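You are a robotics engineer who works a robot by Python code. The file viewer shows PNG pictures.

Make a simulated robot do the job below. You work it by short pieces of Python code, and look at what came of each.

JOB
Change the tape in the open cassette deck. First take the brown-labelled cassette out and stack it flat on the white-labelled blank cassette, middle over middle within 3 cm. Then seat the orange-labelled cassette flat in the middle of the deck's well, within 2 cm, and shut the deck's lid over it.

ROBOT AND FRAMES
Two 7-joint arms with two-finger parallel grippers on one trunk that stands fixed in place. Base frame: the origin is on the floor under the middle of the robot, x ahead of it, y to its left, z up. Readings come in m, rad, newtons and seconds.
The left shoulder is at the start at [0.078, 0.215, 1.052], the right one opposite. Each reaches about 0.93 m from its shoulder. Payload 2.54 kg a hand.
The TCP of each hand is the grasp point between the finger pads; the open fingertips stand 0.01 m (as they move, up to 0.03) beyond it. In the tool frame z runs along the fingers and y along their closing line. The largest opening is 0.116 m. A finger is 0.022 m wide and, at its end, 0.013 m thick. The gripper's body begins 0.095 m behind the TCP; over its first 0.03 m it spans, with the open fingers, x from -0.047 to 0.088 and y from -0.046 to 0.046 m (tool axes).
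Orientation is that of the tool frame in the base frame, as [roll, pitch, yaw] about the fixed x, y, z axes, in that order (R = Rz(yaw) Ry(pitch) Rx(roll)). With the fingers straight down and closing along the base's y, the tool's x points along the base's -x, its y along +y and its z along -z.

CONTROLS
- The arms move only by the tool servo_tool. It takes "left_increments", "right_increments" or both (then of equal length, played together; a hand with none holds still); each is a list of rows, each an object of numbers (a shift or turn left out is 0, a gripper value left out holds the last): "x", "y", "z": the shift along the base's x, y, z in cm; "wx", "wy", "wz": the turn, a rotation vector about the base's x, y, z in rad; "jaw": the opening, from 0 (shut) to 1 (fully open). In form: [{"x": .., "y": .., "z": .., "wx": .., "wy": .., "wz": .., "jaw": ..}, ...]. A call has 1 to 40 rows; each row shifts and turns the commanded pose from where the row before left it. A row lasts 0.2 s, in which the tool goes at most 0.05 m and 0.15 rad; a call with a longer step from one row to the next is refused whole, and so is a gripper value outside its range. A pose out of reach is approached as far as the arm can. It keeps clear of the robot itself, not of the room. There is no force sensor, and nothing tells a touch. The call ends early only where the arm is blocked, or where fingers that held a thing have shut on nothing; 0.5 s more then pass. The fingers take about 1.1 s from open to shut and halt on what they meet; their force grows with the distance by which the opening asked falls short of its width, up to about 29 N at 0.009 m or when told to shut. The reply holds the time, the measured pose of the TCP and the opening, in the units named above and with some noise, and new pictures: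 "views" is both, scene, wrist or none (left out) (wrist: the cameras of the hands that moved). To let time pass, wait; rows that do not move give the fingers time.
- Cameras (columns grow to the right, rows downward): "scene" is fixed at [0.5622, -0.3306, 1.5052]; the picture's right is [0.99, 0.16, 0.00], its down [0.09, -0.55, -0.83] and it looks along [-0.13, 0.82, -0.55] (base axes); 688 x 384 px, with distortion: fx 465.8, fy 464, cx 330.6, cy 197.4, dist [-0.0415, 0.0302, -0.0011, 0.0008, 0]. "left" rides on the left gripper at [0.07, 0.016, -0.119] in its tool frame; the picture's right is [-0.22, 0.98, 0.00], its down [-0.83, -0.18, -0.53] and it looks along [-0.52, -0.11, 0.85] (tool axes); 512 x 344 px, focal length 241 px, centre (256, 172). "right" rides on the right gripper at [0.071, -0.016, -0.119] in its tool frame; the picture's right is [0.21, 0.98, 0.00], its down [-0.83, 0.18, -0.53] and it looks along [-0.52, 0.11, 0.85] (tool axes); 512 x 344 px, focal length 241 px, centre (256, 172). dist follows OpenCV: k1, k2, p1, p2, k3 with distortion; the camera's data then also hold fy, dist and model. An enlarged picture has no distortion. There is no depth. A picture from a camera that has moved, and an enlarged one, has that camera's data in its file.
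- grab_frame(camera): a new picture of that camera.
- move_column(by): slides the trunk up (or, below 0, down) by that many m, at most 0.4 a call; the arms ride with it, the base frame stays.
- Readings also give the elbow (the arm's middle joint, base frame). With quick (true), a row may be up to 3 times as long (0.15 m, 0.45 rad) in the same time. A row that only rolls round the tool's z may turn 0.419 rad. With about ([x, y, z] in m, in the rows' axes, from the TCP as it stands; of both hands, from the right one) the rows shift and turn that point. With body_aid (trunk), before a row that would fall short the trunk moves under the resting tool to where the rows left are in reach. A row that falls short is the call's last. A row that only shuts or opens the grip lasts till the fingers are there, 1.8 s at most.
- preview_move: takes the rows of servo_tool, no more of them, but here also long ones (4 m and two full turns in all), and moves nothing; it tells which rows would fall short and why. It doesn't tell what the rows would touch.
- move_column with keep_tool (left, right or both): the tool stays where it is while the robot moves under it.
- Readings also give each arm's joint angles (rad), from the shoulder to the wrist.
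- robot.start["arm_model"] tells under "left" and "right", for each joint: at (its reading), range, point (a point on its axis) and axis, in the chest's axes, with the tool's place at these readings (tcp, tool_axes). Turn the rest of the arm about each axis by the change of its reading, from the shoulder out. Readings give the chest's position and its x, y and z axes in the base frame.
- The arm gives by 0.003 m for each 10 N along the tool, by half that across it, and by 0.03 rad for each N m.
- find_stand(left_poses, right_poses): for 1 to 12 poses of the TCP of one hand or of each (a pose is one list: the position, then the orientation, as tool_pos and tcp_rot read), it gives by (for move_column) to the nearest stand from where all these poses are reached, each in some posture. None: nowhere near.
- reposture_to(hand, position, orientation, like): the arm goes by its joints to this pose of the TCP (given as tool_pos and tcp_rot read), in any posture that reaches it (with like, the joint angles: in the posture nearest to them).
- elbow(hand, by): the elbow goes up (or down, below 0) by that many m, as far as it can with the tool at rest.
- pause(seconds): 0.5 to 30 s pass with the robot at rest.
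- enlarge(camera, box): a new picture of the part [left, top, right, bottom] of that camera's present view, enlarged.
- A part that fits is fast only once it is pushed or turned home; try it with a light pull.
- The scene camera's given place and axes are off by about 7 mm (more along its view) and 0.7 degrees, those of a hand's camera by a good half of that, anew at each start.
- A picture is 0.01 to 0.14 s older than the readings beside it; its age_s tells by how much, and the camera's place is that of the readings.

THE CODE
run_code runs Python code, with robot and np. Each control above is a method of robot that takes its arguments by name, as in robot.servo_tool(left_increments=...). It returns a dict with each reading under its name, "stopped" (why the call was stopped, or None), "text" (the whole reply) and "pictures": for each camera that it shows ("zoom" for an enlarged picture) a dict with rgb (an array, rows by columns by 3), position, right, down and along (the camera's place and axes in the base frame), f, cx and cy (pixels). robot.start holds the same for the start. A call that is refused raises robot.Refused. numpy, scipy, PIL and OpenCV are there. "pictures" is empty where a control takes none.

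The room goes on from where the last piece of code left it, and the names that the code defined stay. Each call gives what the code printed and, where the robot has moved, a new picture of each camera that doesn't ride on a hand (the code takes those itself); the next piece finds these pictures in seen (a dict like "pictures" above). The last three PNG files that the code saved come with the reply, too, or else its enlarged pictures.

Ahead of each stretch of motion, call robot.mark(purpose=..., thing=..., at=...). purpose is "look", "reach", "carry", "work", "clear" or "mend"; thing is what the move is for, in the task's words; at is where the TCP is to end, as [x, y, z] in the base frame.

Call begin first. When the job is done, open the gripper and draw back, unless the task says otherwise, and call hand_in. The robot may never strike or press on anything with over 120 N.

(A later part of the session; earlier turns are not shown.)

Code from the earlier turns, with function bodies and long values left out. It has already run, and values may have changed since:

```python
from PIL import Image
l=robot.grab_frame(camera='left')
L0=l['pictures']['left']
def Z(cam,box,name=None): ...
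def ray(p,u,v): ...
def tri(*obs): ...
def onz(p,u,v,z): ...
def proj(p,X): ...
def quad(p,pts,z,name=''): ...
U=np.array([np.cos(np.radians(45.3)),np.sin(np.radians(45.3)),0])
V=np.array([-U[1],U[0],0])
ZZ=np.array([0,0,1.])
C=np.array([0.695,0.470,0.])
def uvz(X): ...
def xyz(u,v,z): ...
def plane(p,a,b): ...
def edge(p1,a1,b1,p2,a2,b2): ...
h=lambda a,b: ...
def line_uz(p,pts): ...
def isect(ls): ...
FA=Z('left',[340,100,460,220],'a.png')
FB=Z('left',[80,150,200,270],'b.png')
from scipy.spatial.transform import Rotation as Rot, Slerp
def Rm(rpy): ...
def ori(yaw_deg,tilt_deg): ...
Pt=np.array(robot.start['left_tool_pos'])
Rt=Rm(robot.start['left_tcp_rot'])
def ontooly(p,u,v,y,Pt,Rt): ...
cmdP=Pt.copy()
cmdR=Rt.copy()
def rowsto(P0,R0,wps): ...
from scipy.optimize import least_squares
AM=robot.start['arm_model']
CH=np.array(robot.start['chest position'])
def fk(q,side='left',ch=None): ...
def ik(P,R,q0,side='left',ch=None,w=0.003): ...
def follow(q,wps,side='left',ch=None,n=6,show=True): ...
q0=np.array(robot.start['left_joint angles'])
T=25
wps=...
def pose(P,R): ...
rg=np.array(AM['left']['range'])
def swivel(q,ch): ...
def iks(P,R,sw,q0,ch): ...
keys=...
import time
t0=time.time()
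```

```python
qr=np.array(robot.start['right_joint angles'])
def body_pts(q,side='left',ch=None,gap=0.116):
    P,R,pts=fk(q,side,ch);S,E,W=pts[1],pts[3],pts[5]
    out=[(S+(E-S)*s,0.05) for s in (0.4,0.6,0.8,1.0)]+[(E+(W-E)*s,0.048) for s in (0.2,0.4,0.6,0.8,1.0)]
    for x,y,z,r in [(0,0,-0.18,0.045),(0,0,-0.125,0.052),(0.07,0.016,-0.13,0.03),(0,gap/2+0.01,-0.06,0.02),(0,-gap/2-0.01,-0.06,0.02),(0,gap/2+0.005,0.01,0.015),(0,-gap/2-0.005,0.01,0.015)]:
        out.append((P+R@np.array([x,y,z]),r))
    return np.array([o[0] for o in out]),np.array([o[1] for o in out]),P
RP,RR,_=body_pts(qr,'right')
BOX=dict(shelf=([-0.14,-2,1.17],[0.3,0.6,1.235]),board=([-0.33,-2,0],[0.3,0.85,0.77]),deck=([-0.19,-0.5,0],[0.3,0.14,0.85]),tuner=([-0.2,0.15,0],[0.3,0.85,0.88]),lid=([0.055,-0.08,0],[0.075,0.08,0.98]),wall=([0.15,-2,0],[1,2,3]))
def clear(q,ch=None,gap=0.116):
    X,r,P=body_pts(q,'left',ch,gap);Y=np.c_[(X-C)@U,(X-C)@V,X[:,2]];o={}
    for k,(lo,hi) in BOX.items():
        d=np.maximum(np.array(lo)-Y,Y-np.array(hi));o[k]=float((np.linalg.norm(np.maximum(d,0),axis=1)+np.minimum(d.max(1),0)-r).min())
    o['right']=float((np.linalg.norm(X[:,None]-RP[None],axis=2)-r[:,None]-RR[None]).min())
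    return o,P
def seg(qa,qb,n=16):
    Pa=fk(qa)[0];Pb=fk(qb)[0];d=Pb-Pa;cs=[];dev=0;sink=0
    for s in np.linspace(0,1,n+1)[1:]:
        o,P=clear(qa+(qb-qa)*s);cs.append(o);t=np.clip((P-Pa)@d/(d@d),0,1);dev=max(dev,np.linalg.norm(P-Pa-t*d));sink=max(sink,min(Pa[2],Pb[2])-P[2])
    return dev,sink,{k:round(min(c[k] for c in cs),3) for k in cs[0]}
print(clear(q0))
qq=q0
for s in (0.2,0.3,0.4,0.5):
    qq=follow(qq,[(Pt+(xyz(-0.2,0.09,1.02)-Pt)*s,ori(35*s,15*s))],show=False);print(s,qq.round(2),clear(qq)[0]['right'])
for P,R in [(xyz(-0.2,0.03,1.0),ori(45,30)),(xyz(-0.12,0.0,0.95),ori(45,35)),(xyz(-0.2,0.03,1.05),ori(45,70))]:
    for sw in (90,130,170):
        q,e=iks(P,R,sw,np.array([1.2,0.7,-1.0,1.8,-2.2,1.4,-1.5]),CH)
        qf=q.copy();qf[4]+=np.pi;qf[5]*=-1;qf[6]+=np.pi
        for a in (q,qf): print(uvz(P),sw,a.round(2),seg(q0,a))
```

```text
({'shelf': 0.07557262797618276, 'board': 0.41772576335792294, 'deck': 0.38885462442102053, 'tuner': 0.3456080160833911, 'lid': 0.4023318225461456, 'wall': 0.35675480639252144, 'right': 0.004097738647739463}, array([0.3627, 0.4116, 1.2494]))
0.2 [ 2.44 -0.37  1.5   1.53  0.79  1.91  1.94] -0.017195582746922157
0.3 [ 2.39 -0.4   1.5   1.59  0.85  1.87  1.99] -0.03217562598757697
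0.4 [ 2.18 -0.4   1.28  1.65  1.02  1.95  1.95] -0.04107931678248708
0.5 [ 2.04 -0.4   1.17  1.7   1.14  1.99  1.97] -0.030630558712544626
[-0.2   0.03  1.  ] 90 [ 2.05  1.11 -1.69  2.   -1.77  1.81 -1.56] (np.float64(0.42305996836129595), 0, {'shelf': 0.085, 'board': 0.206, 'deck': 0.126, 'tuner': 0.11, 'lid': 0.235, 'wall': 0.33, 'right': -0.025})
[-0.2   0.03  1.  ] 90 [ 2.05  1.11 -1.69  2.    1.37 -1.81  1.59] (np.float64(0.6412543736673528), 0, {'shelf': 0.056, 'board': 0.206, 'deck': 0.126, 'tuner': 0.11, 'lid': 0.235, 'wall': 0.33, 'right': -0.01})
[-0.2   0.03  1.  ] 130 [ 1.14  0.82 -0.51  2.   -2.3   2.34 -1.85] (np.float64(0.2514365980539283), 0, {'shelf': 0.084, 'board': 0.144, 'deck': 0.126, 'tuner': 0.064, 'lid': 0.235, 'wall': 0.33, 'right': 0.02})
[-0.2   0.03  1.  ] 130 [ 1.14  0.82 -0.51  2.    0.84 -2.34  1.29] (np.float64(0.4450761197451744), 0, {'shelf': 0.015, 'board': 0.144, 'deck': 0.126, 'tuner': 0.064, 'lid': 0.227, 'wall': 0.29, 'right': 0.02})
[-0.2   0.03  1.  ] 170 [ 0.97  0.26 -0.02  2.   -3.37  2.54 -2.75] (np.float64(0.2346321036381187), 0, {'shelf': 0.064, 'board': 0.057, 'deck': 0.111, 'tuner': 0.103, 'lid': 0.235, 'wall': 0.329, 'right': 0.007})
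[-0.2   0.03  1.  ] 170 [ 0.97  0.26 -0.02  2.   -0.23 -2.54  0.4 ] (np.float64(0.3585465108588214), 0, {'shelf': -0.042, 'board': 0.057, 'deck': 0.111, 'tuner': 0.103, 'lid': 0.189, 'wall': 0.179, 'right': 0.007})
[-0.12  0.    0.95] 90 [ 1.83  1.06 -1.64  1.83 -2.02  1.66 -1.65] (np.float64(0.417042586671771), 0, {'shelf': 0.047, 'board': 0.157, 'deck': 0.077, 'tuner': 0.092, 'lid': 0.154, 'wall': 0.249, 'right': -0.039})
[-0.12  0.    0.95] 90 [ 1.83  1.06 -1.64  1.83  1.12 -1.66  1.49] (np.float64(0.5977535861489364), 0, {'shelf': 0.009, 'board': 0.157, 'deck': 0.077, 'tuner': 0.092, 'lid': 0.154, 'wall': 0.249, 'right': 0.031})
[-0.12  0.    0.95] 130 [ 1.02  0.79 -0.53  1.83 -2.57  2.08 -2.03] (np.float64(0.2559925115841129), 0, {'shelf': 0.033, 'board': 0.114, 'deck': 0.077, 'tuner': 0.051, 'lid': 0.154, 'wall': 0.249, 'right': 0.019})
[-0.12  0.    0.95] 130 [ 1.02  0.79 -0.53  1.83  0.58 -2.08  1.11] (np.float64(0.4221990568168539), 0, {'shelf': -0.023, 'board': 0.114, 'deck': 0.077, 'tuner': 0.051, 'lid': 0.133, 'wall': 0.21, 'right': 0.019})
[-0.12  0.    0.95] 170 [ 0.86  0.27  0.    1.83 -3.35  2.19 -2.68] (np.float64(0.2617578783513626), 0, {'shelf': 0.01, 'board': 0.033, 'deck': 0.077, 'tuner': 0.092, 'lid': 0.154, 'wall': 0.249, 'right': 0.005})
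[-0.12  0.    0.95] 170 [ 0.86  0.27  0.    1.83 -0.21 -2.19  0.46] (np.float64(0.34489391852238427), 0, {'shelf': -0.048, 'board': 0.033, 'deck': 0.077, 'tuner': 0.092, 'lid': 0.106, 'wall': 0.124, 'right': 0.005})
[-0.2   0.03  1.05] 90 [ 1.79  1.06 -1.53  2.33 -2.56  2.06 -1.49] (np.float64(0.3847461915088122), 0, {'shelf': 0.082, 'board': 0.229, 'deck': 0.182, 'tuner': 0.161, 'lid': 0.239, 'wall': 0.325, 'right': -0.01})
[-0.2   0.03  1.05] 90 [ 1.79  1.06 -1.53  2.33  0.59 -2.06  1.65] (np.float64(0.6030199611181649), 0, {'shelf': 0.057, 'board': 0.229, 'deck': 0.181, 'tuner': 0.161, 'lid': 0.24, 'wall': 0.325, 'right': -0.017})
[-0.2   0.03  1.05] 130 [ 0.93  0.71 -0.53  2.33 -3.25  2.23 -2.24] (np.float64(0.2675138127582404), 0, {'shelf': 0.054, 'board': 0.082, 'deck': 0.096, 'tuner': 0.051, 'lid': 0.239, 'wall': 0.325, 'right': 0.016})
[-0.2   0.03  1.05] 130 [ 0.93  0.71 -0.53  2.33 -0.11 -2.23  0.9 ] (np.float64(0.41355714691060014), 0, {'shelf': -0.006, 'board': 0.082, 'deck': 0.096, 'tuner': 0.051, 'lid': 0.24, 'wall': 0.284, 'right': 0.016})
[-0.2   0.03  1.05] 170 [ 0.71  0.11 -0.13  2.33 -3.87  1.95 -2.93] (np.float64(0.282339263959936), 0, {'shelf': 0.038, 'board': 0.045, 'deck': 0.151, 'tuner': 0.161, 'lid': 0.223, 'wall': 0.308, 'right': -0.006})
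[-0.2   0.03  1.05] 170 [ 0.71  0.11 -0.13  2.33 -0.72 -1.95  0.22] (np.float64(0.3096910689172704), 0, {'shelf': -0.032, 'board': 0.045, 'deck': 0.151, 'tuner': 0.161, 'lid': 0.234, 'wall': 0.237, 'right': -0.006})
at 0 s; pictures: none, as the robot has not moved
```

```python
from scipy.optimize import minimize
Pg=xyz(-0.10,0.0,0.95);Rg=ori(45.3,22)
def seg2(qa,qb,n=10):
    Pa=fk(qa)[0];Pb=fk(qb)[0];d=Pb-Pa;res=[]
    for s in np.linspace(0,1,n+1)[1:]:
        o,P=clear(qa+(qb-qa)*s);t=np.clip((P-Pa)@d/(d@d),0,1);dev=np.linalg.norm(P-Pa-t*d)
        res+=[max(0,dev-0.175)]+[max(0,(0.055 if k!='right' else min(0.04,0.004+0.2*s))-v) for k,v in o.items()]
    return np.array(res)
def f(q):
    P,R,_=fk(q)
    return np.r_[30*seg2(q0,q),(P-Pg),0.25*Rot.from_matrix(R@Rg.T).as_rotvec()]
sols=[]
t0=time.time()
for qi in ([1.1,0.8,-0.5,1.9,-2.3,1.85,-1.9],[1.0,0.9,-0.5,1.6,-1.8,1.8,-1.5],[1.3,0.7,-0.8,1.3,-2.0,1.8,-2.0]):
    s=least_squares(f,qi,bounds=(rg[:,0]+0.1,rg[:,1]-0.1),max_nfev=60)
    P,R,_=fk(s.x);sols.append(s.x)
    print(s.cost,s.x.round(2),uvz(P),'z',R[:,2]@U,R[:,2]@V,'rot err',Rot.from_matrix(R@Rg.T).as_rotvec(),swivel(s.x,CH),seg(q0,s.x,30))
print(time.time()-t0)
```

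```text
0.2506890326640534 [ 0.75  0.79 -0.71  1.83  1.36  1.91  1.71] [-0.2238  0.113   1.1475] z 0.22714799972832134 0.6033201177949348 rot err [1.6834 1.8084 0.1884] 121.41834534912371 (np.float64(0.1780592303018362), 0, {'shelf': 0.055, 'board': 0.054, 'deck': 0.081, 'tuner': 0.052, 'lid': 0.263, 'wall': 0.342, 'right': 0.013})
0.22020188739891486 [ 0.76  0.79 -0.84  2.04  1.57  1.91  2.25] [-0.2399  0.0808  1.1342] z 0.5210410356062904 0.4745197066468658 rot err [2.0633 0.9593 0.0387] 118.75984411862254 (np.float64(0.17852701984489514), 0, {'shelf': 0.051, 'board': 0.054, 'deck': 0.092, 'tuner': 0.052, 'lid': 0.268, 'wall': 0.335, 'right': 0.013})
0.494281918807459 [ 0.91  0.49 -0.41  1.67 -0.62  1.91 -1.48] [-0.4796 -0.0488  1.049 ] z -0.9835339293825064 0.07683425224333602 rot err [-1.4361  1.0328 -0.6668] 144.38561229783622 (np.float64(0.1817718896815783), 0, {'shelf': 0.045, 'board': 0.053, 'deck': 0.087, 'tuner': 0.066, 'lid': 0.274, 'wall': 0.333, 'right': 0.01})
3.301218032836914
at 0 s; pictures: none, as the robot has not moved
```

```python
def seg2(qa,qb,n=10,dm=0.185,first=True):
    Pa=fk(qa)[0];Pb=fk(qb)[0];d=Pb-Pa;res=[]
    for s in np.linspace(0,1,n+1)[1:]:
        o,P=clear(qa+(qb-qa)*s);t=np.clip((P-Pa)@d/(d@d),0,1);dev=np.linalg.norm(P-Pa-t*d)
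        res+=[max(0,dev-dm)]+[max(0,(0.045 if k!='right' else (min(0.025,0.004+0.05*s) if first else 0.025))-v) for k,v in o.items()]
    return np.array(res)
sols=[]
for qi in ([1.1,0.8,-0.5,1.9,-2.3,1.85,-1.9],[1.0,0.9,-0.5,1.6,-1.8,1.8,-1.5],[1.3,0.7,-0.8,1.3,-2.0,1.8,-2.0],[0.6,1.3,-0.5,2.2,-2.0,1.8,-1.5]):
    q=np.array(qi)
    for wgt in (1,3,10,30):
        def f(q):
            P,R,_=fk(q);return np.r_[wgt*seg2(q0,q),(P-Pg),0.25*Rot.from_matrix(R@Rg.T).as_rotvec()]
        s=least_squares(f,q,bounds=(rg[:,0]+0.06,rg[:,1]-0.06),max_nfev=40);q=s.x
    P,R,_=fk(s.x);sols.append(s.x)
    print(round(s.cost,4),s.x.round(2),uvz(P),'rot err',Rot.from_matrix(R@Rg.T).as_rotvec(),swivel(s.x,CH),seg(q0,s.x,30))
```

```text
0.2071 [ 0.57  0.81  0.1   2.07 -2.27  1.95 -2.37] [-0.1609  0.0453  0.9334] rot err [-0.1136 -0.2795 -0.3665] 145.7091397511568 (np.float64(0.20293072055746317), 0, {'shelf': 0.038, 'board': 0.039, 'deck': 0.045, 'tuner': 0.045, 'lid': 0.174, 'wall': 0.269, 'right': 0.012})
0.2071 [ 0.57  0.81  0.1   2.07 -2.27  1.95 -2.37] [-0.1609  0.0453  0.9334] rot err [-0.1136 -0.2795 -0.3665] 145.70913495449585 (np.float64(0.20293072039778348), 0, {'shelf': 0.038, 'board': 0.039, 'deck': 0.045, 'tuner': 0.045, 'lid': 0.174, 'wall': 0.269, 'right': 0.012})
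0.2071 [ 0.57  0.81  0.1   2.07 -2.27  1.95 -2.37] [-0.1609  0.0453  0.9334] rot err [-0.1136 -0.2795 -0.3665] 145.70913972959988 (np.float64(0.20293072057906708), 0, {'shelf': 0.038, 'board': 0.039, 'deck': 0.045, 'tuner': 0.045, 'lid': 0.174, 'wall': 0.269, 'right': 0.012})
0.2071 [ 0.57  0.81  0.1   2.07 -2.27  1.95 -2.37] [-0.1609  0.0453  0.9334] rot err [-0.1136 -0.2795 -0.3665] 145.7091390358773 (np.float64(0.20293072045431965), 0, {'shelf': 0.038, 'board': 0.039, 'deck': 0.045, 'tuner': 0.045, 'lid': 0.174, 'wall': 0.269, 'right': 0.012})
at 0 s; pictures: none, as the robot has not moved
```

```python
Pg=xyz(-0.155,0.01,0.965);Rg=ori(45.3,21)
def selfc(q):
    X,r,P=body_pts(q);S=fk(q)[2][1]
    A=np.vstack([S,X[:2],CH,CH+[0,0,0.2],CH-[0,0,0.2]]);ra=np.array([0.08,.05,.05,0.16,0.12,0.14])
    return (np.linalg.norm(X[8:,None]-A[None],axis=2)-r[8:,None]-ra[None]).min()
best={}
for sw in (100,110):
    qe,e=iks(Pg,Rg,sw,np.array([1.4,0.9,-1.2,1.8,-2.0,1.7,-1.7]),CH)
    q=(q0+qe)/2-[0.3,0,0,0,0,0,0]
    for wgt in (1,5,20):
        def f(q):
            qs=[q0+(q-q0)*s for s in np.linspace(0,1,6)]+[q+(qe-q)*s for s in np.linspace(0,1,6)[1:]]
            F=[fk(a) for a in qs];Ps=np.array([a[0] for a in F])
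            return np.r_[wgt*seg2(q0,q,8,0.13),wgt*seg2(q,qe,8,0.13,False),np.diff(Ps,axis=0).ravel(),0.03*(q-q0),0.03*(q-qe),[wgt*max(0,0.06-selfc(a)) for a in qs]]
        s=least_squares(f,q,bounds=(rg[:,0]+0.1,rg[:,1]-0.1),max_nfev=40);q=s.x
    P,R,pts=fk(q);best[sw]=(q,qe)
    print(sw,round(s.cost,4),q.round(2),qe.round(2),'\n',P,uvz(P),R[:,2],pts[3],'\n',seg(q0,q,20),'\n',seg(q,qe,20))
    for a in [q0+(q-q0)*s for s in np.linspace(0,1,5)]+[q+(qe-q)*s for s in np.linspace(0,1,5)[1:]]: print('   ',fk(a)[0].round(2),fk(a)[1][:,2].round(2),round(selfc(a),3),round(clear(a)[0]['right'],3))
```

```text
Traceback (most recent call last):
  File "code15", line 16, in <module>
    s=least_squares(f,q,bounds=(rg[:,0]+0.1,rg[:,1]-0.1),max_nfev=40);q=s.x
ValueError: Initial guess is outside of provided bounds
at 0 s; pictures: none, as the robot has not moved
```

```python
best={}
for sw in (95,105):
    qe,e=iks(Pg,Rg,sw,np.array([1.4,0.9,-1.2,1.8,-2.0,1.7,-1.7]),CH)
    q=np.clip((q0+qe)/2-[0.3,0,0,0,0,0,0],rg[:,0]+0.11,rg[:,1]-0.11)
    for wgt in (1,5,20):
        def f(q):
            qs=[q0+(q-q0)*s for s in np.linspace(0,1,6)]+[q+(qe-q)*s for s in np.linspace(0,1,6)[1:]]
            F=[fk(a) for a in qs];Ps=np.array([a[0] for a in F])
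            return np.r_[wgt*seg2(q0,q,8,0.13),wgt*seg2(q,qe,8,0.13,False),np.diff(Ps,axis=0).ravel(),0.03*(q-q0),0.03*(q-qe),[wgt*max(0,0.06-selfc(a)) for a in qs]]
        s=least_squares(f,q,bounds=(rg[:,0]+0.1,rg[:,1]-0.1),max_nfev=40);q=s.x
    P,R,pts=fk(q);best[sw]=(q,qe)
    print(sw,round(s.cost,4),q.round(2),qe.round(2),'\n',P,uvz(P),R[:,2],pts[3],'\n',seg(q0,q,20),'\n',seg(q,qe,20))
    for a in [q0+(q-q0)*s for s in np.linspace(0,1,5)]+[q+(qe-q)*s for s in np.linspace(0,1,5)[1:]]: print('   ',fk(a)[0].round(2),fk(a)[1][:,2].round(2),round(selfc(a),3),round(clear(a)[0]['right'],3))
```

```text
95 0.0849 [ 0.92  0.3  -0.52  1.41 -0.11  1.91  0.06] [ 1.82  1.06 -1.51  1.76 -1.77  1.78 -1.71] 
 [0.4237 0.106  1.1142] [-0.4496 -0.0632  1.1142] [-0.8658 -0.2939  0.405 ] [0.3567 0.3096 0.8618] 
 (np.float64(0.13200246607413454), 0, {'shelf': 0.039, 'board': 0.044, 'deck': 0.097, 'tuner': 0.102, 'lid': 0.276, 'wall': 0.327, 'right': 0.008}) 
 (np.float64(0.1318478614198467), np.float64(0.024849084560833345), {'shelf': 0.043, 'board': 0.057, 'deck': 0.074, 'tuner': 0.065, 'lid': 0.191, 'wall': 0.286, 'right': 0.027})
    [0.36 0.41 1.25] [-0. -0. -1.] 0.188 0.004
    [0.27 0.47 1.25] [-0.47  0.16 -0.87] 0.168 0.015
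    [0.25 0.41 1.31] [-0.88  0.13 -0.45] 0.174 0.067
    [0.34 0.26 1.3 ] [-1.   -0.06  0.06] 0.201 0.079
    [0.42 0.11 1.11] [-0.87 -0.29  0.41] 0.194 0.073
    [0.42 0.05 1.05] [-0.81 -0.56 -0.18] 0.166 0.047
    [0.47 0.09 0.97] [-0.48 -0.49 -0.72] 0.201 0.132
    [0.54 0.21 0.94] [-0.06 -0.17 -0.98] 0.223 0.154
    [0.58 0.37 0.97] [ 0.25  0.25 -0.93] 0.236 0.213
105 0.0825 [ 0.92  0.3  -0.49  1.42 -0.12  1.91 -0.41] [ 1.56  1.03 -1.18  1.76 -1.89  1.91 -1.75] 
 [0.4197 0.1081 1.1179] [-0.4509 -0.0589  1.1179] [-0.8727 -0.2973  0.3873] [0.3571 0.3084 0.8617] 
 (np.float64(0.13199455158980802), 0, {'shelf': 0.039, 'board': 0.044, 'deck': 0.099, 'tuner': 0.103, 'lid': 0.276, 'wall': 0.327, 'right': 0.008}) 
 (np.float64(0.1321804899793907), np.float64(0.0292238780049614), {'shelf': 0.043, 'board': 0.053, 'deck': 0.069, 'tuner': 0.061, 'lid': 0.191, 'wall': 0.286, 'right': 0.038})
    [0.36 0.41 1.25] [-0. -0. -1.] 0.188 0.004
    [0.27 0.47 1.25] [-0.48  0.15 -0.87] 0.168 0.014
    [0.25 0.41 1.31] [-0.88  0.12 -0.46] 0.183 0.067
    [0.34 0.26 1.3 ] [-1.   -0.07  0.04] 0.212 0.085
    [0.42 0.11 1.12] [-0.87 -0.3   0.39] 0.207 0.066
    [0.42 0.06 1.05] [-0.8  -0.58 -0.18] 0.168 0.066
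    [0.47 0.1  0.97] [-0.47 -0.53 -0.7 ] 0.19 0.127
    [0.54 0.22 0.94] [-0.06 -0.2  -0.98] 0.216 0.159
    [0.58 0.37 0.97] [ 0.25  0.25 -0.93] 0.227 0.213
at 0 s; pictures: none, as the robot has not moved
```

```python
keys=dict(brown=(xyz(-0.02,0,0.86),ori(45.3,21)),white=(xyz(-0.28,0.244,0.795),ori(49.7,21)),orange=(xyz(-0.265,0.04,0.78),ori(45,21)),lid=(xyz(0.06,0,0.98),ori(45,55)))
for dz in (0,-0.2):
    ch=CH+[0,0,dz];print('dz',dz)
    for k,(P,R) in keys.items():
        q=np.array([2.0,-0.2,1.9,1.8,1.0,1.4,2.2]);o=[]
        for sw in range(-10,-171,-10):
            q,e=iks(P,R,sw,q,ch);m=np.minimum(q-rg[:,0],rg[:,1]-q)
            if m.min()>0 and e<1e-3:o.append((sw,round(float(m.min()),2)))
        print(k,o)
q=sols[0]
for a in [q0+(q-q0)*s for s in np.linspace(0,1,9)]: print('   ',fk(a)[0].round(2),fk(a)[1][:,2].round(2),fk(a)[2][3].round(2),round(selfc(a),3),round(clear(a)[0]['right'],3))
```

```text
dz 0
brown [(-70, 0.04), (-80, 0.06), (-90, 0.06), (-100, 0.05), (-110, 0.02)]
white []
orange []
lid []
dz -0.2
brown []
white [(-110, 0.08)]
orange []
lid [(-100, 0.01)]
    [0.36 0.41 1.25] [-0. -0. -1.] [0.28 0.12 1.33] 0.188 0.004
    [0.26 0.46 1.21] [-0.49 -0.1  -0.87] [0.34 0.17 1.28] 0.146 0.021
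    [0.18 0.45 1.23] [-0.78 -0.36 -0.51] [0.39 0.22 1.21] 0.155 0.053
    [0.17 0.39 1.29] [-0.73 -0.68 -0.1 ] [0.41 0.27 1.14] 0.19 0.098
    [0.25 0.32 1.33] [-0.36 -0.92  0.14] [0.41 0.31 1.06] 0.172 0.143
    [0.37 0.28 1.3 ] [ 0.14 -0.99  0.08] [0.39 0.36 0.98] 0.167 0.129
    [0.49 0.28 1.2 ] [ 0.53 -0.82 -0.23] [0.35 0.4  0.92] 0.188 0.193
    [0.55 0.32 1.06] [ 0.66 -0.45 -0.6 ] [0.29 0.43 0.88] 0.189 0.21
    [0.55 0.39 0.93] [ 0.56  0.01 -0.83] [0.22 0.47 0.86] 0.182 0.239
at 0 s; pictures: none, as the robot has not moved
```

```python
def seg3(qa,qb,n,dm,first):
    Pa=fk(qa)[0];Pb=fk(qb)[0];d=Pb-Pa;res=[]
    for s in np.linspace(0,1,n+1)[1:]:
        o,P=clear(qa+(qb-qa)*s);t=np.clip((P-Pa)@d/(d@d),0,1);dev=np.linalg.norm(P-Pa-t*d)
        res+=[max(0,dev-dm),max(0,min(Pa[2],Pb[2])-P[2]-0.01)]+[max(0,(0.06 if k!='right' else (max(0.0,0.1*s-0.02) if first else 0.09))-v) for k,v in o.items()]
    return np.array(res)
Pg=xyz(-0.17,0.01,0.96);Rg=ori(45.3,21)
best={}
for sw in (100,):
  qe,e=iks(Pg,Rg,sw,np.array([1.4,0.9,-1.2,1.8,-2.0,1.7,-1.7]),CH)
  for s0 in (0.55,0.75):
    q=np.clip(q0+(sols[0]-q0)*s0,rg[:,0]+0.11,rg[:,1]-0.11)
    for wgt in (1,5,20):
        def f(q):
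            qs=[q0+(q-q0)*s for s in np.linspace(0,1,6)]+[q+(qe-q)*s for s in np.linspace(0,1,6)[1:]]
            F=[fk(a) for a in qs];Ps=np.array([a[0] for a in F])
            return np.r_[wgt*seg3(q0,q,8,0.165,True),wgt*seg3(q,qe,8,0.165,False),np.diff(Ps,axis=0).ravel(),0.03*(q-q0),0.03*(q-qe),[wgt*max(0,0.06-selfc(a)) for a in qs]]
        s=least_squares(f,q,bounds=(rg[:,0]+0.1,rg[:,1]-0.1),max_nfev=40);q=s.x
    P,R,pts=fk(q);best[s0]=(q,qe)
    print(sw,round(s.cost,4),q.round(2),qe.round(2),'\n',P,uvz(P),R[:,2],pts[3],'\n',seg(q0,q,20),'\n',seg(q,qe,20))
    for a in [q0+(q-q0)*s for s in np.linspace(0,1,5)]+[q+(qe-q)*s for s in np.linspace(0,1,5)[1:]]: print('   ',fk(a)[0].round(2),fk(a)[1][:,2].round(2),round(selfc(a),3),round(clear(a)[0]['right'],3))
```

```text
100 0.2756 [ 0.68  0.82 -0.01  2.02  0.29  1.91  0.95] [ 1.67  1.06 -1.33  1.81 -1.82  1.86 -1.68] 
 [0.209  0.3025 1.1632] [-0.4609  0.2276  1.1632] [-0.9516 -0.2976  0.0766] [0.2437 0.4708 0.8795] 
 (np.float64(0.18425399983103116), np.float64(0.015086726101938952), {'shelf': 0.054, 'board': 0.059, 'deck': 0.096, 'tuner': 0.05, 'lid': 0.301, 'wall': 0.305, 'right': 0.015}) 
 (np.float64(0.17352706695858147), np.float64(0.013115495695325552), {'shelf': 0.058, 'board': 0.069, 'deck': 0.075, 'tuner': 0.053, 'lid': 0.206, 'wall': 0.301, 'right': 0.08})
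    [0.36 0.41 1.25] [-0. -0. -1.] 0.188 0.004
    [0.25 0.5  1.16] [-0.4  -0.11 -0.91] 0.159 0.052
    [0.15 0.48 1.16] [-0.71 -0.2  -0.67] 0.133 0.138
    [0.15 0.4  1.2 ] [-0.9  -0.27 -0.33] 0.096 0.212
    [0.21 0.3  1.16] [-0.95 -0.3   0.08] 0.056 0.132
    [0.28 0.19 1.1 ] [-0.79 -0.55 -0.27] 0.097 0.087
    [0.37 0.16 1.02] [-0.47 -0.55 -0.69] 0.139 0.08
    [0.48 0.22 0.95] [-0.07 -0.25 -0.97] 0.185 0.12
    [0.57 0.36 0.96] [ 0.25  0.25 -0.93] 0.226 0.199
100 0.2737 [ 0.68  0.82 -0.01  2.03  0.3   1.91  0.96] [ 1.67  1.06 -1.33  1.81 -1.82  1.86 -1.68] 
 [0.2084 0.3026 1.163 ] [-0.4613  0.2281  1.163 ] [-0.9526 -0.2942  0.077 ] [0.2435 0.4709 0.8794] 
 (np.float64(0.18400941798220563), np.float64(0.015168434540224762), {'shelf': 0.055, 'board': 0.059, 'deck': 0.096, 'tuner': 0.05, 'lid': 0.301, 'wall': 0.306, 'right': 0.015}) 
 (np.float64(0.17371586035773515), np.float64(0.013227409171645221), {'shelf': 0.058, 'board': 0.069, 'deck': 0.075, 'tuner': 0.053, 'lid': 0.206, 'wall': 0.301, 'right': 0.08})
    [0.36 0.41 1.25] [-0. -0. -1.] 0.188 0.004
    [0.25 0.5  1.15] [-0.4  -0.11 -0.91] 0.159 0.052
    [0.15 0.48 1.16] [-0.71 -0.2  -0.67] 0.133 0.139
    [0.15 0.4  1.2 ] [-0.9  -0.27 -0.33] 0.096 0.212
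    [0.21 0.3  1.16] [-0.95 -0.29  0.08] 0.055 0.132
    [0.27 0.19 1.1 ] [-0.79 -0.55 -0.27] 0.097 0.086
    [0.37 0.16 1.02] [-0.47 -0.55 -0.69] 0.138 0.08
    [0.48 0.22 0.95] [-0.07 -0.25 -0.97] 0.185 0.12
    [0.57 0.36 0.96] [ 0.25  0.25 -0.93] 0.226 0.199
at 0 s; pictures: none, as the robot has not moved
```

```python
for s0 in (0.5,0.6,0.7,0.8):
    q=q0+(sols[0]-q0)*s0
    print(s0,q.round(2),seg(q0,q,20),'\n    ',seg(q,qe,20))
for s0 in (0.6,):
    q=np.clip(q0+(sols[0]-q0)*s0,rg[:,0]+0.11,rg[:,1]-0.11)
    for wgt in (5,20):
        def f(q):
            qs=[q0+(q-q0)*s for s in np.linspace(0,1,6)]+[q+(qe-q)*s for s in np.linspace(0,1,6)[1:]]
            F=[fk(a) for a in qs];Ps=np.array([a[0] for a in F])
            return np.r_[wgt*seg3(q0,q,8,0.165,True),wgt*seg3(q,qe,8,0.165,False),np.diff(Ps,axis=0).ravel(),0.03*(q-q0),0.03*(q-qe),[wgt*max(0,0.13-selfc(a)) for a in qs]]
        s=least_squares(f,q,bounds=(rg[:,0]+0.1,rg[:,1]-0.1),max_nfev=40);q=s.x
    P,R,pts=fk(q);best[s0]=(q,qe)
    print(sw,round(s.cost,4),q.round(2),qe.round(2),'\n',P,uvz(P),R[:,2],pts[3],'\n',seg(q0,q,20),'\n',seg(q,qe,20))
    for a in [q0+(q-q0)*s for s in np.linspace(0,1,5)]+[q+(qe-q)*s for s in np.linspace(0,1,5)[1:]]: print('   ',fk(a)[0].round(2),fk(a)[1][:,2].round(2),round(selfc(a),3),round(clear(a)[0]['right'],3))
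```

```text
0.5 [ 1.54  0.24  0.8   1.73 -0.79  1.98 -0.27] (np.float64(0.15866363362861444), np.float64(0.04229952910734602), {'shelf': 0.04, 'board': 0.235, 'deck': 0.187, 'tuner': 0.165, 'lid': 0.321, 'wall': 0.295, 'right': 0.011}) 
     (np.float64(0.21315950559192265), 0, {'shelf': 0.058, 'board': 0.166, 'deck': 0.086, 'tuner': 0.09, 'lid': 0.206, 'wall': 0.301, 'right': 0.046})
0.6 [ 1.35  0.36  0.66  1.8  -1.09  1.97 -0.69] (np.float64(0.20058426043768496), np.float64(0.04221225726368383), {'shelf': 0.04, 'board': 0.175, 'deck': 0.13, 'tuner': 0.102, 'lid': 0.304, 'wall': 0.295, 'right': 0.012}) 
     (np.float64(0.1593477815308344), 0, {'shelf': 0.056, 'board': 0.166, 'deck': 0.086, 'tuner': 0.09, 'lid': 0.206, 'wall': 0.301, 'right': 0.075})
0.7 [ 1.15  0.47  0.52  1.87 -1.38  1.97 -1.11] (np.float64(0.20247787761823471), np.float64(0.03713043147172668), {'shelf': 0.04, 'board': 0.122, 'deck': 0.093, 'tuner': 0.063, 'lid': 0.303, 'wall': 0.295, 'right': 0.012}) 
     (np.float64(0.11603834895388858), 0, {'shelf': 0.058, 'board': 0.132, 'deck': 0.086, 'tuner': 0.065, 'lid': 0.206, 'wall': 0.301, 'right': 0.096})
0.8 [ 0.96  0.58  0.38  1.93 -1.68  1.96 -1.53] (np.float64(0.20271690780036278), 0, {'shelf': 0.04, 'board': 0.081, 'deck': 0.09, 'tuner': 0.054, 'lid': 0.303, 'wall': 0.295, 'right': 0.012}) 
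     (np.float64(0.08611881698507236), 0, {'shelf': 0.054, 'board': 0.092, 'deck': 0.086, 'tuner': 0.051, 'lid': 0.206, 'wall': 0.301, 'right': 0.127})
100 0.146 [ 1.73  0.06  0.54  1.06 -0.81  1.91 -1.66] [ 1.67  1.06 -1.33  1.81 -1.82  1.86 -1.68] 
 [0.3769 0.2584 1.4568] [-0.3742  0.0773  1.4568] [-0.7425 -0.6177  0.2591] [0.4192 0.2459 1.1245] 
 (np.float64(0.1728333316741733), 0, {'shelf': 0.056, 'board': 0.298, 'deck': 0.269, 'tuner': 0.259, 'lid': 0.365, 'wall': 0.25, 'right': 0.01}) 
 (np.float64(0.17142709021261285), 0, {'shelf': 0.045, 'board': 0.166, 'deck': 0.086, 'tuner': 0.09, 'lid': 0.206, 'wall': 0.263, 'right': 0.084})
    [0.36 0.41 1.25] [-0. -0. -1.] 0.188 0.004
    [0.27 0.46 1.28] [-0.48  0.14 -0.87] 0.18 0.018
    [0.22 0.45 1.35] [-0.86  0.06 -0.5 ] 0.25 0.024
    [0.25 0.37 1.44] [-0.97 -0.23 -0.04] 0.224 0.055
    [0.38 0.26 1.46] [-0.74 -0.62  0.26] 0.246 0.085
    [0.42 0.16 1.42] [-0.24 -0.96 -0.13] 0.243 0.088
    [0.51 0.14 1.29] [ 0.24 -0.78 -0.58] 0.244 0.134
    [0.58 0.22 1.13] [ 0.4  -0.27 -0.88] 0.236 0.133
    [0.57 0.36 0.96] [ 0.25  0.25 -0.93] 0.226 0.199
at 0 s; pictures: none, as the robot has not moved
```

```python
qm0=q0+(sols[0]-q0)*0.55
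q=np.clip(qm0,rg[:,0]+0.06,rg[:,1]-0.06)
def f(q):
    return np.r_[20*seg3(q0,q,8,0.17,True),20*seg3(q,qe,8,0.17,False),0.6*(q-qm0)]
s=least_squares(f,q,bounds=(rg[:,0]+0.05,rg[:,1]-0.05),max_nfev=40);qm=q=s.x
print(q.round(2),seg(q0,q,20),'\n',seg(q,qe,20))
for a in [q0+(q-q0)*s for s in np.linspace(0,1,5)]+[q+(qe-q)*s for s in np.linspace(0,1,5)[1:]]: print('   ',fk(a)[0].round(2),fk(a)[1][:,2].round(2),uvz(fk(a)[2][5]).round(2),round(selfc(a),3),round(clear(a)[0]['right'],3),round(clear(a)[0]['shelf'],3))
```

```text
[ 1.75  0.08  0.74  1.32 -1.12  1.96 -0.59] (np.float64(0.17847140783340082), np.float64(0.005330740087987174), {'shelf': 0.056, 'board': 0.3, 'deck': 0.27, 'tuner': 0.257, 'lid': 0.363, 'wall': 0.261, 'right': 0.01}) 
 (np.float64(0.17690918479580583), 0, {'shelf': 0.049, 'board': 0.166, 'deck': 0.086, 'tuner': 0.09, 'lid': 0.206, 'wall': 0.28, 'right': 0.084})
    [0.36 0.41 1.25] [-0. -0. -1.] [-0.27  0.2   1.48] 0.188 0.004 0.076
    [0.26 0.46 1.26] [-0.53  0.04 -0.85] [-0.24  0.21  1.46] 0.16 0.019 0.101
    [0.19 0.44 1.33] [-0.88 -0.15 -0.45] [-0.21  0.21  1.43] 0.202 0.027 0.147
    [0.22 0.37 1.41] [-0.87 -0.5   0.02] [-0.18  0.2   1.41] 0.24 0.06 0.101
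    [0.35 0.29 1.45] [-0.48 -0.83  0.28] [-0.16  0.18  1.38] 0.234 0.091 0.056
    [0.39 0.19 1.43] [ 0.04 -0.99 -0.11] [-0.25  0.18  1.45] 0.225 0.088 0.099
    [0.5  0.15 1.32] [ 0.43 -0.73 -0.53] [-0.31  0.11  1.44] 0.226 0.106 0.098
    [0.58 0.22 1.15] [ 0.5  -0.22 -0.84] [-0.3   0.03  1.35] 0.235 0.118 0.089
    [0.57 0.36 0.96] [ 0.25  0.25 -0.93] [-0.25  0.01  1.18] 0.226 0.199 0.058
at 0 s; pictures: none, as the robot has not moved
```

```python
def show(s):
    print('stopped',s['stopped'],'t',s['time'],'uvz',uvz(s['left_tool_pos']),'rot',s['left_tcp_rot'],'gap',s['left_finger_gap'],'q',s['left_joint angles'],'elb',uvz(s['left_elbow']),'chest',s['chest position'])
def repost(q):
    P,R,_=fk(q);pp=pose(P,R)
    return robot.reposture_to(hand='left',position=pp[:3],orientation=pp[3:],like=[float(x) for x in q])
robot.mark(purpose='reach',thing='brown-labelled cassette',at=[float(x) for x in xyz(-0.015,0,0.865)])
st=repost(qm);show(st)
if st['stopped'] is None and np.abs(np.array(st['left_joint angles'])-qm).max()<0.25:
    st=repost(qe);show(st)
print(st['text'])
```

```text
Traceback (most recent call last):
  File "code21", line 8, in <module>
    st=repost(qm);show(st)
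  File "code21", line 6, in repost
    return robot.reposture_to(hand='left',position=pp[:3],orientation=pp[3:],like=[float(x) for x in q])
           ~~~~~~~~~~~~~~~~~~^^^^^^^^^^^^^^^^^^^^^^^^^^^^^^^^^^^^^^^^^^^^^^^^^^^^^^^^^^^^^^^^^^^^^^^^^^^
Refused: it found no way there; nothing moved
at 0 s; pictures: scene
```

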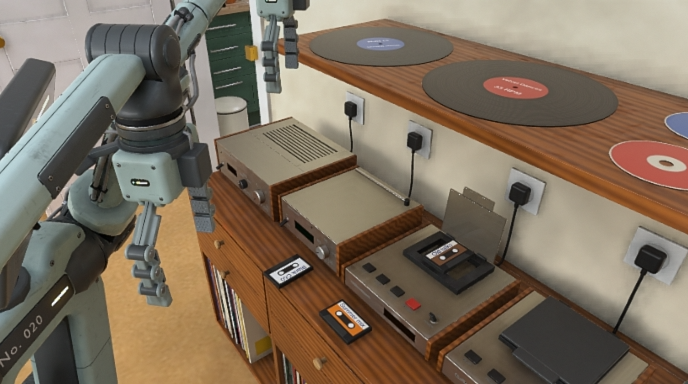

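```python
def seg4(qa,qb,n,dm,first):
    Pa=fk(qa)[0];Pb=fk(qb)[0];d=Pb-Pa;res=[]
    for s in np.linspace(0,1,n+1)[1:]:
        a=qa+(qb-qa)*s;o,P=clear(a);t=np.clip((P-Pa)@d/(d@d),0,1);dev=np.linalg.norm(P-Pa-t*d)
        res+=[max(0,dev-dm),max(0,min(Pa[2],Pb[2])-P[2]-0.02),max(0,0.11-selfc(a))]+[max(0,(0.05 if k!='right' else (min(0.08,0.004+0.12*s) if first else 0.08))-v) for k,v in o.items()]
    return np.array(res)
rng=np.random.default_rng(0);cands=[]
t0=time.time()
for i in range(14):
    q=np.clip(q0+(sols[0]-q0)*rng.uniform(0.3,0.9)+rng.normal(0,0.4,7),rg[:,0]+0.16,rg[:,1]-0.16)
    def f(q): return np.r_[20*seg4(q0,q,6,0.16,True),20*seg4(q,qe,6,0.16,False),0.05*(q-q0),0.05*(q-qe)]
    s=least_squares(f,q,bounds=(rg[:,0]+0.15,rg[:,1]-0.15),max_nfev=30);q=s.x;cands.append((s.cost,q))
cands.sort(key=lambda a:a[0])
for c,q in cands[:8]: print(round(c,3),q.round(2),fk(q)[0].round(2),fk(q)[1][:,2].round(2),np.round(seg(q0,q)[:2],3),np.round(seg(q,qe)[:2],3))
print(time.time()-t0)
```

```text
0.031 [ 2.27  1.44 -0.89  1.46  0.93  1.86  0.07] [-0.02  0.46  1.41] [-0.85 -0.52 -0.11] [0.166 0.   ] [0.165 0.   ]
0.031 [ 2.26  1.43 -0.89  1.45  0.91  1.86  0.07] [-0.01  0.46  1.41] [-0.85 -0.52 -0.11] [0.166 0.   ] [0.165 0.   ]
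0.031 [ 2.25  1.45 -0.87  1.46  0.92  1.86  0.07] [-0.02  0.46  1.4 ] [-0.84 -0.53 -0.11] [0.166 0.   ] [0.165 0.   ]
0.032 [ 2.24  1.42 -0.88  1.44  0.92  1.86  0.07] [-0.    0.47  1.41] [-0.86 -0.51 -0.09] [0.167 0.   ] [0.165 0.   ]
0.074 [ 1.12  0.42 -0.92  1.2   0.46  1.86 -0.76] [0.51 0.14 1.16] [-0.66 -0.17  0.73] [0.162 0.   ] [0.162 0.031]
0.078 [ 1.03  0.39 -0.76  1.3   0.25  1.71 -2.13] [0.49 0.11 1.16] [-0.66 -0.27  0.7 ] [0.162 0.   ] [0.16  0.029]
0.13 [ 2.12  0.22  0.89  0.58 -1.05  1.86 -1.01] [0.34 0.4  1.57] [-0.77 -0.44  0.47] [0.166 0.   ] [0.17 0.  ]
0.157 [ 2.    0.25  0.87  0.67 -1.06  1.86 -0.15] [0.37 0.41 1.54] [-0.69 -0.5   0.52] [0.173 0.   ] [0.172 0.   ]
16.37090802192688
at 0 s; pictures: none, as the robot has not moved
```

```python
qm=cands[0][1]
a_,b_=seg(q0,qm,30),seg(qm,qe,30);print(a_,'\n',b_)
for a in [q0+(qm-q0)*s for s in np.linspace(0,1,5)]+[qm+(qe-qm)*s for s in np.linspace(0,1,5)[1:]]: print('   ',fk(a)[0].round(2),fk(a)[1][:,2].round(2),uvz(fk(a)[2][5]).round(2),round(selfc(a),3),round(clear(a)[0]['right'],3),round(clear(a)[0]['shelf'],3))
if min(a_[2]['shelf'],b_[2]['shelf'])>0.035:
    st=repost(qm);show(st)
    qa=np.array(st['left_joint angles']);b_=seg(qa,qe,30);print(b_)
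    if st['stopped'] is None and min(b_[2].values())>0.03 and b_[0]<0.19:
        st=repost(qe);show(st)
```

```text
(np.float64(0.16670634833891115), 0, {'shelf': 0.073, 'board': 0.277, 'deck': 0.373, 'tuner': 0.213, 'lid': 0.417, 'wall': 0.355, 'right': 0.024}) 
 (np.float64(0.1657036854188766), 0, {'shelf': 0.048, 'board': 0.166, 'deck': 0.086, 'tuner': 0.09, 'lid': 0.206, 'wall': 0.301, 'right': 0.119})
    [0.36 0.41 1.25] [-0. -0. -1.] [-0.27  0.2   1.48] 0.188 0.004 0.076
    [0.16 0.56 1.25] [ 0.03  0.08 -1.  ] [-0.33  0.43  1.49] 0.187 0.118 0.125
    [-0.03  0.55  1.27] [-0.28  0.11 -0.96] [-0.42  0.51  1.5 ] 0.197 0.2 0.164
    [-0.1   0.47  1.35] [-0.7  -0.14 -0.7 ] [-0.42  0.47  1.51] 0.22 0.248 0.129
    [-0.02  0.46  1.41] [-0.85 -0.52 -0.11] [-0.28  0.44  1.43] 0.253 0.294 0.13
    [0.18 0.32 1.36] [-0.49 -0.84 -0.24] [-0.25  0.31  1.41] 0.216 0.194 0.101
    [0.36 0.26 1.21] [-0.14 -0.76 -0.63] [-0.23  0.19  1.36] 0.168 0.133 0.073
    [0.49 0.29 1.06] [ 0.07 -0.32 -0.95] [-0.23  0.09  1.28] 0.191 0.158 0.052
    [0.57 0.36 0.96] [ 0.25  0.25 -0.93] [-0.25  0.01  1.18] 0.226 0.199 0.058
stopped None t 2.7 uvz [-0.5067  0.5005  1.4055] rot [2.195, -1.369, -1.636] gap 0.116 q [2.648, 0.059, 1.321, 1.463, -1.007, 1.936, 1.609] elb [-0.4716  0.1746  1.3608] chest [0.0476, -0.0007, 1.0518]
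(np.float64(0.3520727314589857), 0, {'shelf': 0.046, 'board': 0.166, 'deck': 0.086, 'tuner': 0.09, 'lid': 0.206, 'wall': 0.301, 'right': 0.062})
at 3 s; pictures: scene
```

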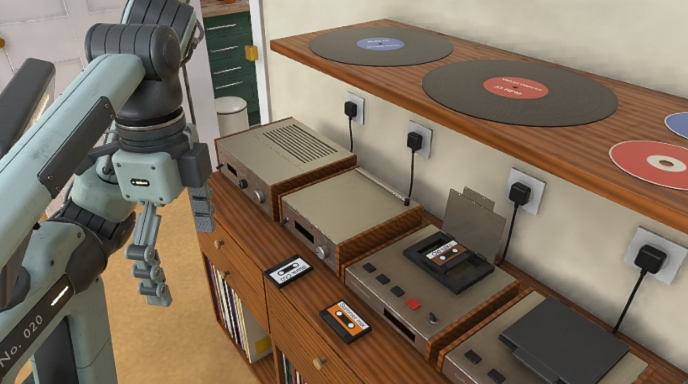

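```python
qa=np.array(st['left_joint angles']);cmdP=np.array(st['left_tool_pos']);cmdR=Rm(st['left_tcp_rot'])
print(swivel(qa,CH),swivel(qm,CH))
q=qa
for sw in np.linspace(swivel(qa,CH)%360,swivel(qm,CH)%360,7):
    q,e=iks(cmdP,cmdR,sw,q,CH);print(round(sw),q.round(2),fk(q)[2][3].round(3))
T=21
job=[(xyz(-0.02,0,0.865),ori(45.3,T)),(xyz(-0.06,0,0.90),ori(45.3,T)),(xyz(-0.27,0.15,0.9),ori(49.7,T)),(xyz(-0.277,0.244,0.80),ori(49.7,T)),(xyz(-0.277,0.244,0.85),ori(49.7,T)),(xyz(-0.27,0.04,0.85),ori(45,T)),(xyz(-0.262,0.04,0.78),ori(45,T)),(xyz(-0.27,0.04,0.9),ori(45,T)),(xyz(-0.01,0,0.86),ori(45.3,T)),(xyz(0.06,0,0.98),ori(45,55))]
pA=[fk(qa+(qe-qa)*s)[:2] for s in np.linspace(0,1,9)[1:]]
pB=[fk(qm+(qe-qm)*s)[:2] for s in np.linspace(0,1,9)[1:]]
pC=[fk(qe)[:2]]
for n,p in dict(A=pA,B=pB,C=pC).items():
    print(n,robot.preview_move(left_increments=rowsto(cmdP,cmdR,p+job))['text'])
    follow(qa,p,n=4 if n!='C' else 30)
```

```text
-41.740668267900894 164.10338766947098
318 [ 2.65  0.06  1.32  1.46 -1.01  1.93  1.61] [0.238 0.256 1.361]
293 [ 2.38  0.18  1.01  1.46 -0.72  1.7   1.4 ] [0.306 0.294 1.305]
267 [ 2.14  0.37  0.73  1.46 -0.4   1.54  1.15] [0.34  0.353 1.238]
241 [ 1.95  0.61  0.48  1.46 -0.05  1.47  0.85] [0.332 0.423 1.173]
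215 [1.81 0.89 0.24 1.46 0.3  1.51 0.55] [0.285 0.488 1.123]
190 [ 1.76  1.18 -0.05  1.46  0.64  1.65  0.29] [0.207 0.537 1.097]
164 [ 2.3   1.45 -0.92  1.46  0.93  1.86  0.07] [0.114 0.56  1.1  ]
A every row is in reach
[-0.567  0.463  1.449] q [ 2.6   0.14  1.07  1.51 -1.19  2.01  1.24] e 0.0 elb [0.247 0.28  1.351] [-0.45   0.185  1.351] wr [-0.334  0.494  1.435]
[-0.594  0.377  1.495] q [ 2.46  0.24  0.74  1.55 -1.29  2.01  0.82] e 0.0 elb [0.277 0.31  1.324] [-0.408  0.184  1.324] wr [-0.395  0.496  1.459]
[-0.576  0.258  1.519] q [ 2.32  0.34  0.41  1.59 -1.4   2.01  0.4 ] e 0.0 elb [0.305 0.339 1.288] [-0.368  0.185  1.288] wr [-0.44   0.447  1.493]
[-0.513  0.128  1.501] q [ 2.16  0.45  0.1   1.64 -1.51  2.01 -0.02] e 0.0 elb [0.327 0.368 1.244] [-0.331  0.19   1.244] wr [-0.453  0.355  1.515]
[-0.417  0.017  1.428] q [ 2.    0.57 -0.2   1.68 -1.62  2.01 -0.45] e 0.0 elb [0.34  0.4   1.192] [-0.3    0.203  1.192] wr [-0.43   0.239  1.505]
[-0.312 -0.049  1.302] q [ 1.82  0.7  -0.49  1.72 -1.73  2.01 -0.88] e 0.0 elb [0.339 0.433 1.135] [-0.277  0.227  1.135] wr [-0.376  0.126  1.445]
[-0.222 -0.053  1.137] q [ 1.62  0.85 -0.75  1.77 -1.84  2.   -1.3 ] e 0.0 elb [0.319 0.467 1.079] [-0.266  0.265  1.079] wr [-0.31   0.042  1.333]
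[-0.17  0.01  0.96] q [ 1.42  1.   -1.    1.81 -1.95  1.99 -1.73] e 0.0 elb [0.28  0.5   1.031] [-0.271  0.316  1.031] wr [-0.254  0.01   1.179]
B every row is in reach
[-0.494  0.373  1.398] q [ 2.24  0.09  1.    1.51 -0.76  2.01  1.3 ] e 0.0 elb [0.344 0.263 1.274] [-0.394  0.104  1.274] wr [-0.261  0.378  1.428]
[-0.467  0.256  1.358] q [ 1.76  0.39  0.5   1.55 -0.51  2.01  0.71] e 0.0 elb [0.39  0.355 1.128] [-0.297  0.136  1.128] wr [-0.246  0.313  1.415]
[-0.427  0.159  1.293] q [ 1.49  0.83 -0.01  1.59 -0.44  2.01 -0.03] e 0.0 elb [0.316 0.472 1.053] [-0.266  0.271  1.053] wr [-0.235  0.25   1.392]
[-0.379  0.089  1.213] q [ 1.49  1.04 -0.4   1.64 -0.62  2.01 -0.54] e 0.0 elb [0.263 0.512 1.056] [-0.274  0.336  1.056] wr [-0.228  0.191  1.361]
[-0.326  0.045  1.13 ] q [ 1.53  1.08 -0.65  1.68 -0.92  2.01 -0.89] e 0.0 elb [0.254 0.518 1.059] [-0.277  0.347  1.059] wr [-0.226  0.137  1.323]
[-0.271  0.023  1.056] q [ 1.52  1.07 -0.82  1.72 -1.24  2.   -1.18] e 0.0 elb [0.258 0.515 1.057] [-0.275  0.342  1.057] wr [-0.23   0.088  1.279]
[-0.217  0.015  0.998] q [ 1.5   1.05 -0.95  1.77 -1.58  1.99 -1.46] e 0.0 elb [0.267 0.51  1.05 ] [-0.273  0.332  1.05 ] wr [-0.239  0.046  1.23 ]
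[-0.17  0.01  0.96] q [ 1.49  1.02 -1.1   1.81 -1.91  1.95 -1.71] e 0.0 elb [0.275 0.504 1.045] [-0.271  0.323  1.045] wr [-0.254  0.01   1.179]
C left hand would fall short: row 1, 2, 3, 4, 5, 7, 8, 9, 10 (row 1: joint 6 at its end (1 is at the shoulder); short by 0.554 m and 1.344 rad; another posture of the arm reaches the last pose; with body_aid the robot looks for a place from which the rows are in reach)
[-0.17  0.01  0.96] q [ 2.52 -0.4   2.44  1.83  0.85  0.77  3.  ] e 0.0188 elb [0.281 0.089 1.308] [-0.562  0.027  1.308] wr [-0.248  0.029  1.176]
at 3 s; pictures: scene
```

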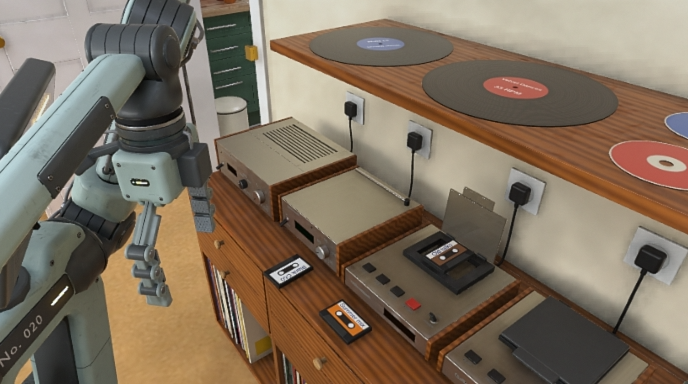

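```python
from scipy.ndimage import gaussian_filter1d
def cur(): return np.array(st['left_tool_pos']),Rm(st['left_tcp_rot'])
def traj(wps,vmax=0.04,wmax=0.13,blend=0.02,ramp=2.0,start=None):
    P0,R0=start or cur();Ps=np.array([P0]+[w[0] for w in wps]);Rs=Rot.from_matrix([R0]+[w[1] for w in wps])
    d=np.maximum(np.linalg.norm(np.diff(Ps,axis=0),axis=1)/vmax,(Rs[1:]*Rs[:-1].inv()).magnitude()/wmax)+1e-6
    s=np.r_[0,np.cumsum(d)];L=s[-1];g=np.linspace(0,L,601)
    G=np.column_stack([np.interp(g,s,Ps[:,i]) for i in range(3)])
    if blend>0 and len(wps)>1:
        E=np.vstack([2*G[0]-G[:0:-1],G,2*G[-1]-G[-2::-1]]);G=gaussian_filter1d(E,min(140,blend/vmax/L*600),axis=0)[600:1201]
    n=int(np.ceil(L+ramp));tt=(np.arange(n)+0.5);v=np.minimum(1,np.minimum(tt,n-tt)/ramp);ss=np.minimum(np.cumsum(v)/v.sum()*L,L)
    sl=Slerp(s,Rs)
    out=[(np.array([np.interp(x,g,G[:,i]) for i in range(3)]),sl(x).as_matrix()) for x in ss]
    return rowsto(P0,R0,out),out
VIEWS=[]
def go(rows,views='wrist'):
    global st
    st=robot.servo_tool(left_increments=rows,views=views);show(st)
    if 'left' in st['pictures']:
        Image.fromarray(st['pictures']['left']['rgb']).resize((1024,688),Image.LANCZOS).save('w.png')
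    return st
pB2=[(P-U*0.02*np.sin(np.pi*(i+1)/8)**0.5 if i<7 else P,R) for i,(P,R) in enumerate(pB)]
rows,out=traj(pB2,vmax=0.046,wmax=0.14)
for i,r_ in enumerate(rows[-10:]): r_['jaw']=1-(1-0.085/0.116)*min(1,(i+1)/4)
print(len(rows))
pv=robot.preview_move(left_increments=(rows+rowsto(*out[-1],job))[:40])['text'];print(pv)
if pv.startswith('every'):
    go(rows)
```

```text
23
every row is in reach
stopped None t 7.7 uvz [-0.1697  0.0073  0.9613] rot [3.136, 0.359, -2.346] gap 0.0848 q [1.684, 1.045, -1.347, 1.798, -1.813, 1.857, -1.676] elb [-0.2738  0.3293  1.0786] chest [0.0485, -0.0003, 1.0512]
at 8 s; pictures: scene, w.png
```

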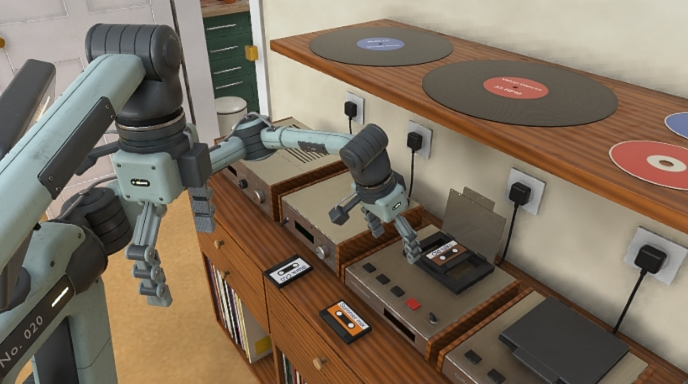

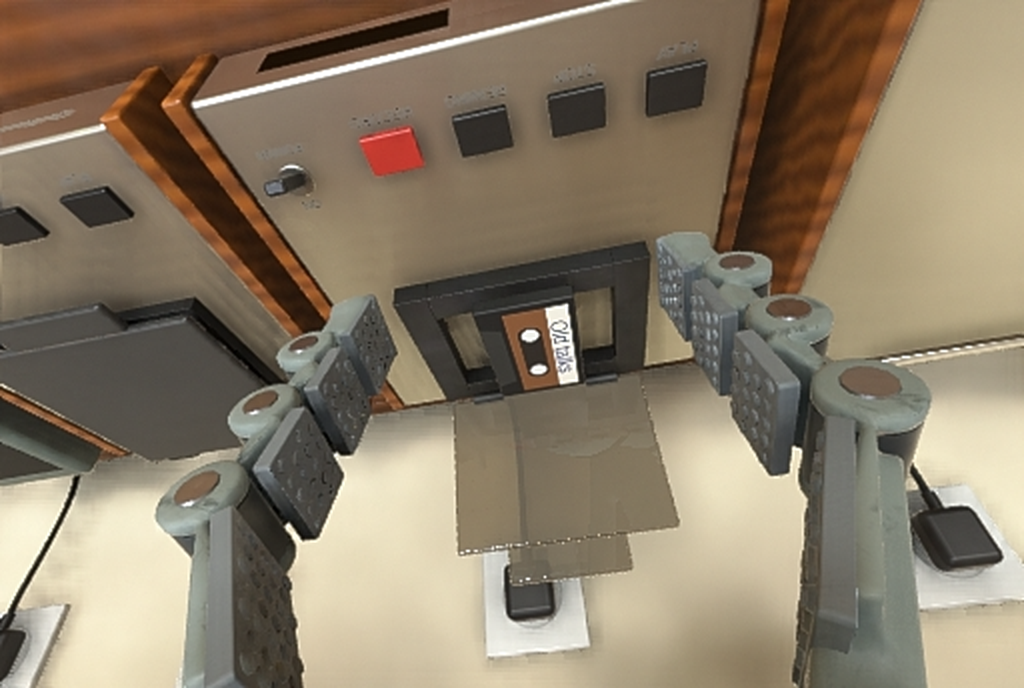

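```python
def ZT(cam,box,name=None,up=2):
    r=robot.enlarge(camera=cam,box=box);p=r['pictures']['zoom']
    p['P']=np.array(r['left_tool_pos']);p['R']=Rm(r['left_tcp_rot']);p['gap']=r['left_finger_gap']
    if name:
        im=Image.fromarray(p['rgb']);im.resize((im.width*up,im.height*up),Image.LANCZOS).save(name)
    print(name,p['f'],p['P'],p['gap']);return p
L1=ZT('left',[185,110,345,215],'a.png')
L1F=ZT('left',[150,105,370,300],'b.png')
S1=ZT('scene',[345,200,475,285],'c.png')
```

```text
Traceback (most recent call last):
  File "code26", line 8, in <module>
    L1=ZT('left',[185,110,345,215],'a.png')
  File "code26", line 4, in ZT
    p['P']=np.array(r['left_tool_pos']);p['R']=Rm(r['left_tcp_rot']);p['gap']=r['left_finger_gap']
                    ~^^^^^^^^^^^^^^^^^
KeyError: 'left_tool_pos'
at 8 s; pictures: 036_zoom.png
```

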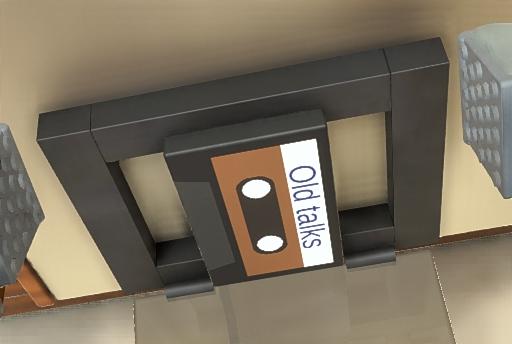

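```python
def ZT(cam,box,name=None,up=2):
    p=robot.enlarge(camera=cam,box=box)['pictures']['zoom']
    p['P'],p['R']=cur();p['gap']=st['left_finger_gap'];p['cam']=cam
    if name: sv(p,name,up)
    return p
def sv(p,name,up=2):
    im=Image.fromarray(p['rgb']);im.resize((im.width*up,im.height*up),Image.LANCZOS).save(name)
L1=ZT('left',[185,110,345,215],'a.png')
L1F=ZT('left',[150,105,370,300],'b.png')
S1=ZT('scene',[345,200,475,285],'c.png')
W1=st['pictures']['left']
for p,(P,R) in [(W1,cur()),(L1,cur()),(L1F,cur()),(L0,(Pt,Rt)),(FA,(Pt,Rt))]:
    print(R.T@(p['position']-P),R.T@p['right'],R.T@p['along'])
```

```text
[ 0.0718  0.0158 -0.1174] [-0.2145  0.9767 -0.0008] [-0.5208 -0.1137  0.846 ]
[ 0.0718  0.0158 -0.1174] [-0.2145  0.9767 -0.0008] [-0.5208 -0.1137  0.846 ]
[ 0.0718  0.0158 -0.1174] [-0.2145  0.9767 -0.0008] [-0.5208 -0.1137  0.846 ]
[ 0.0708  0.0142 -0.1175] [-0.2145  0.9767 -0.0017] [-0.5218 -0.1131  0.8455]
[ 0.0708  0.0142 -0.1175] [-0.2145  0.9767 -0.0017] [-0.5218 -0.1131  0.8455]
at 8 s; pictures: a.png, b.png, c.png
```

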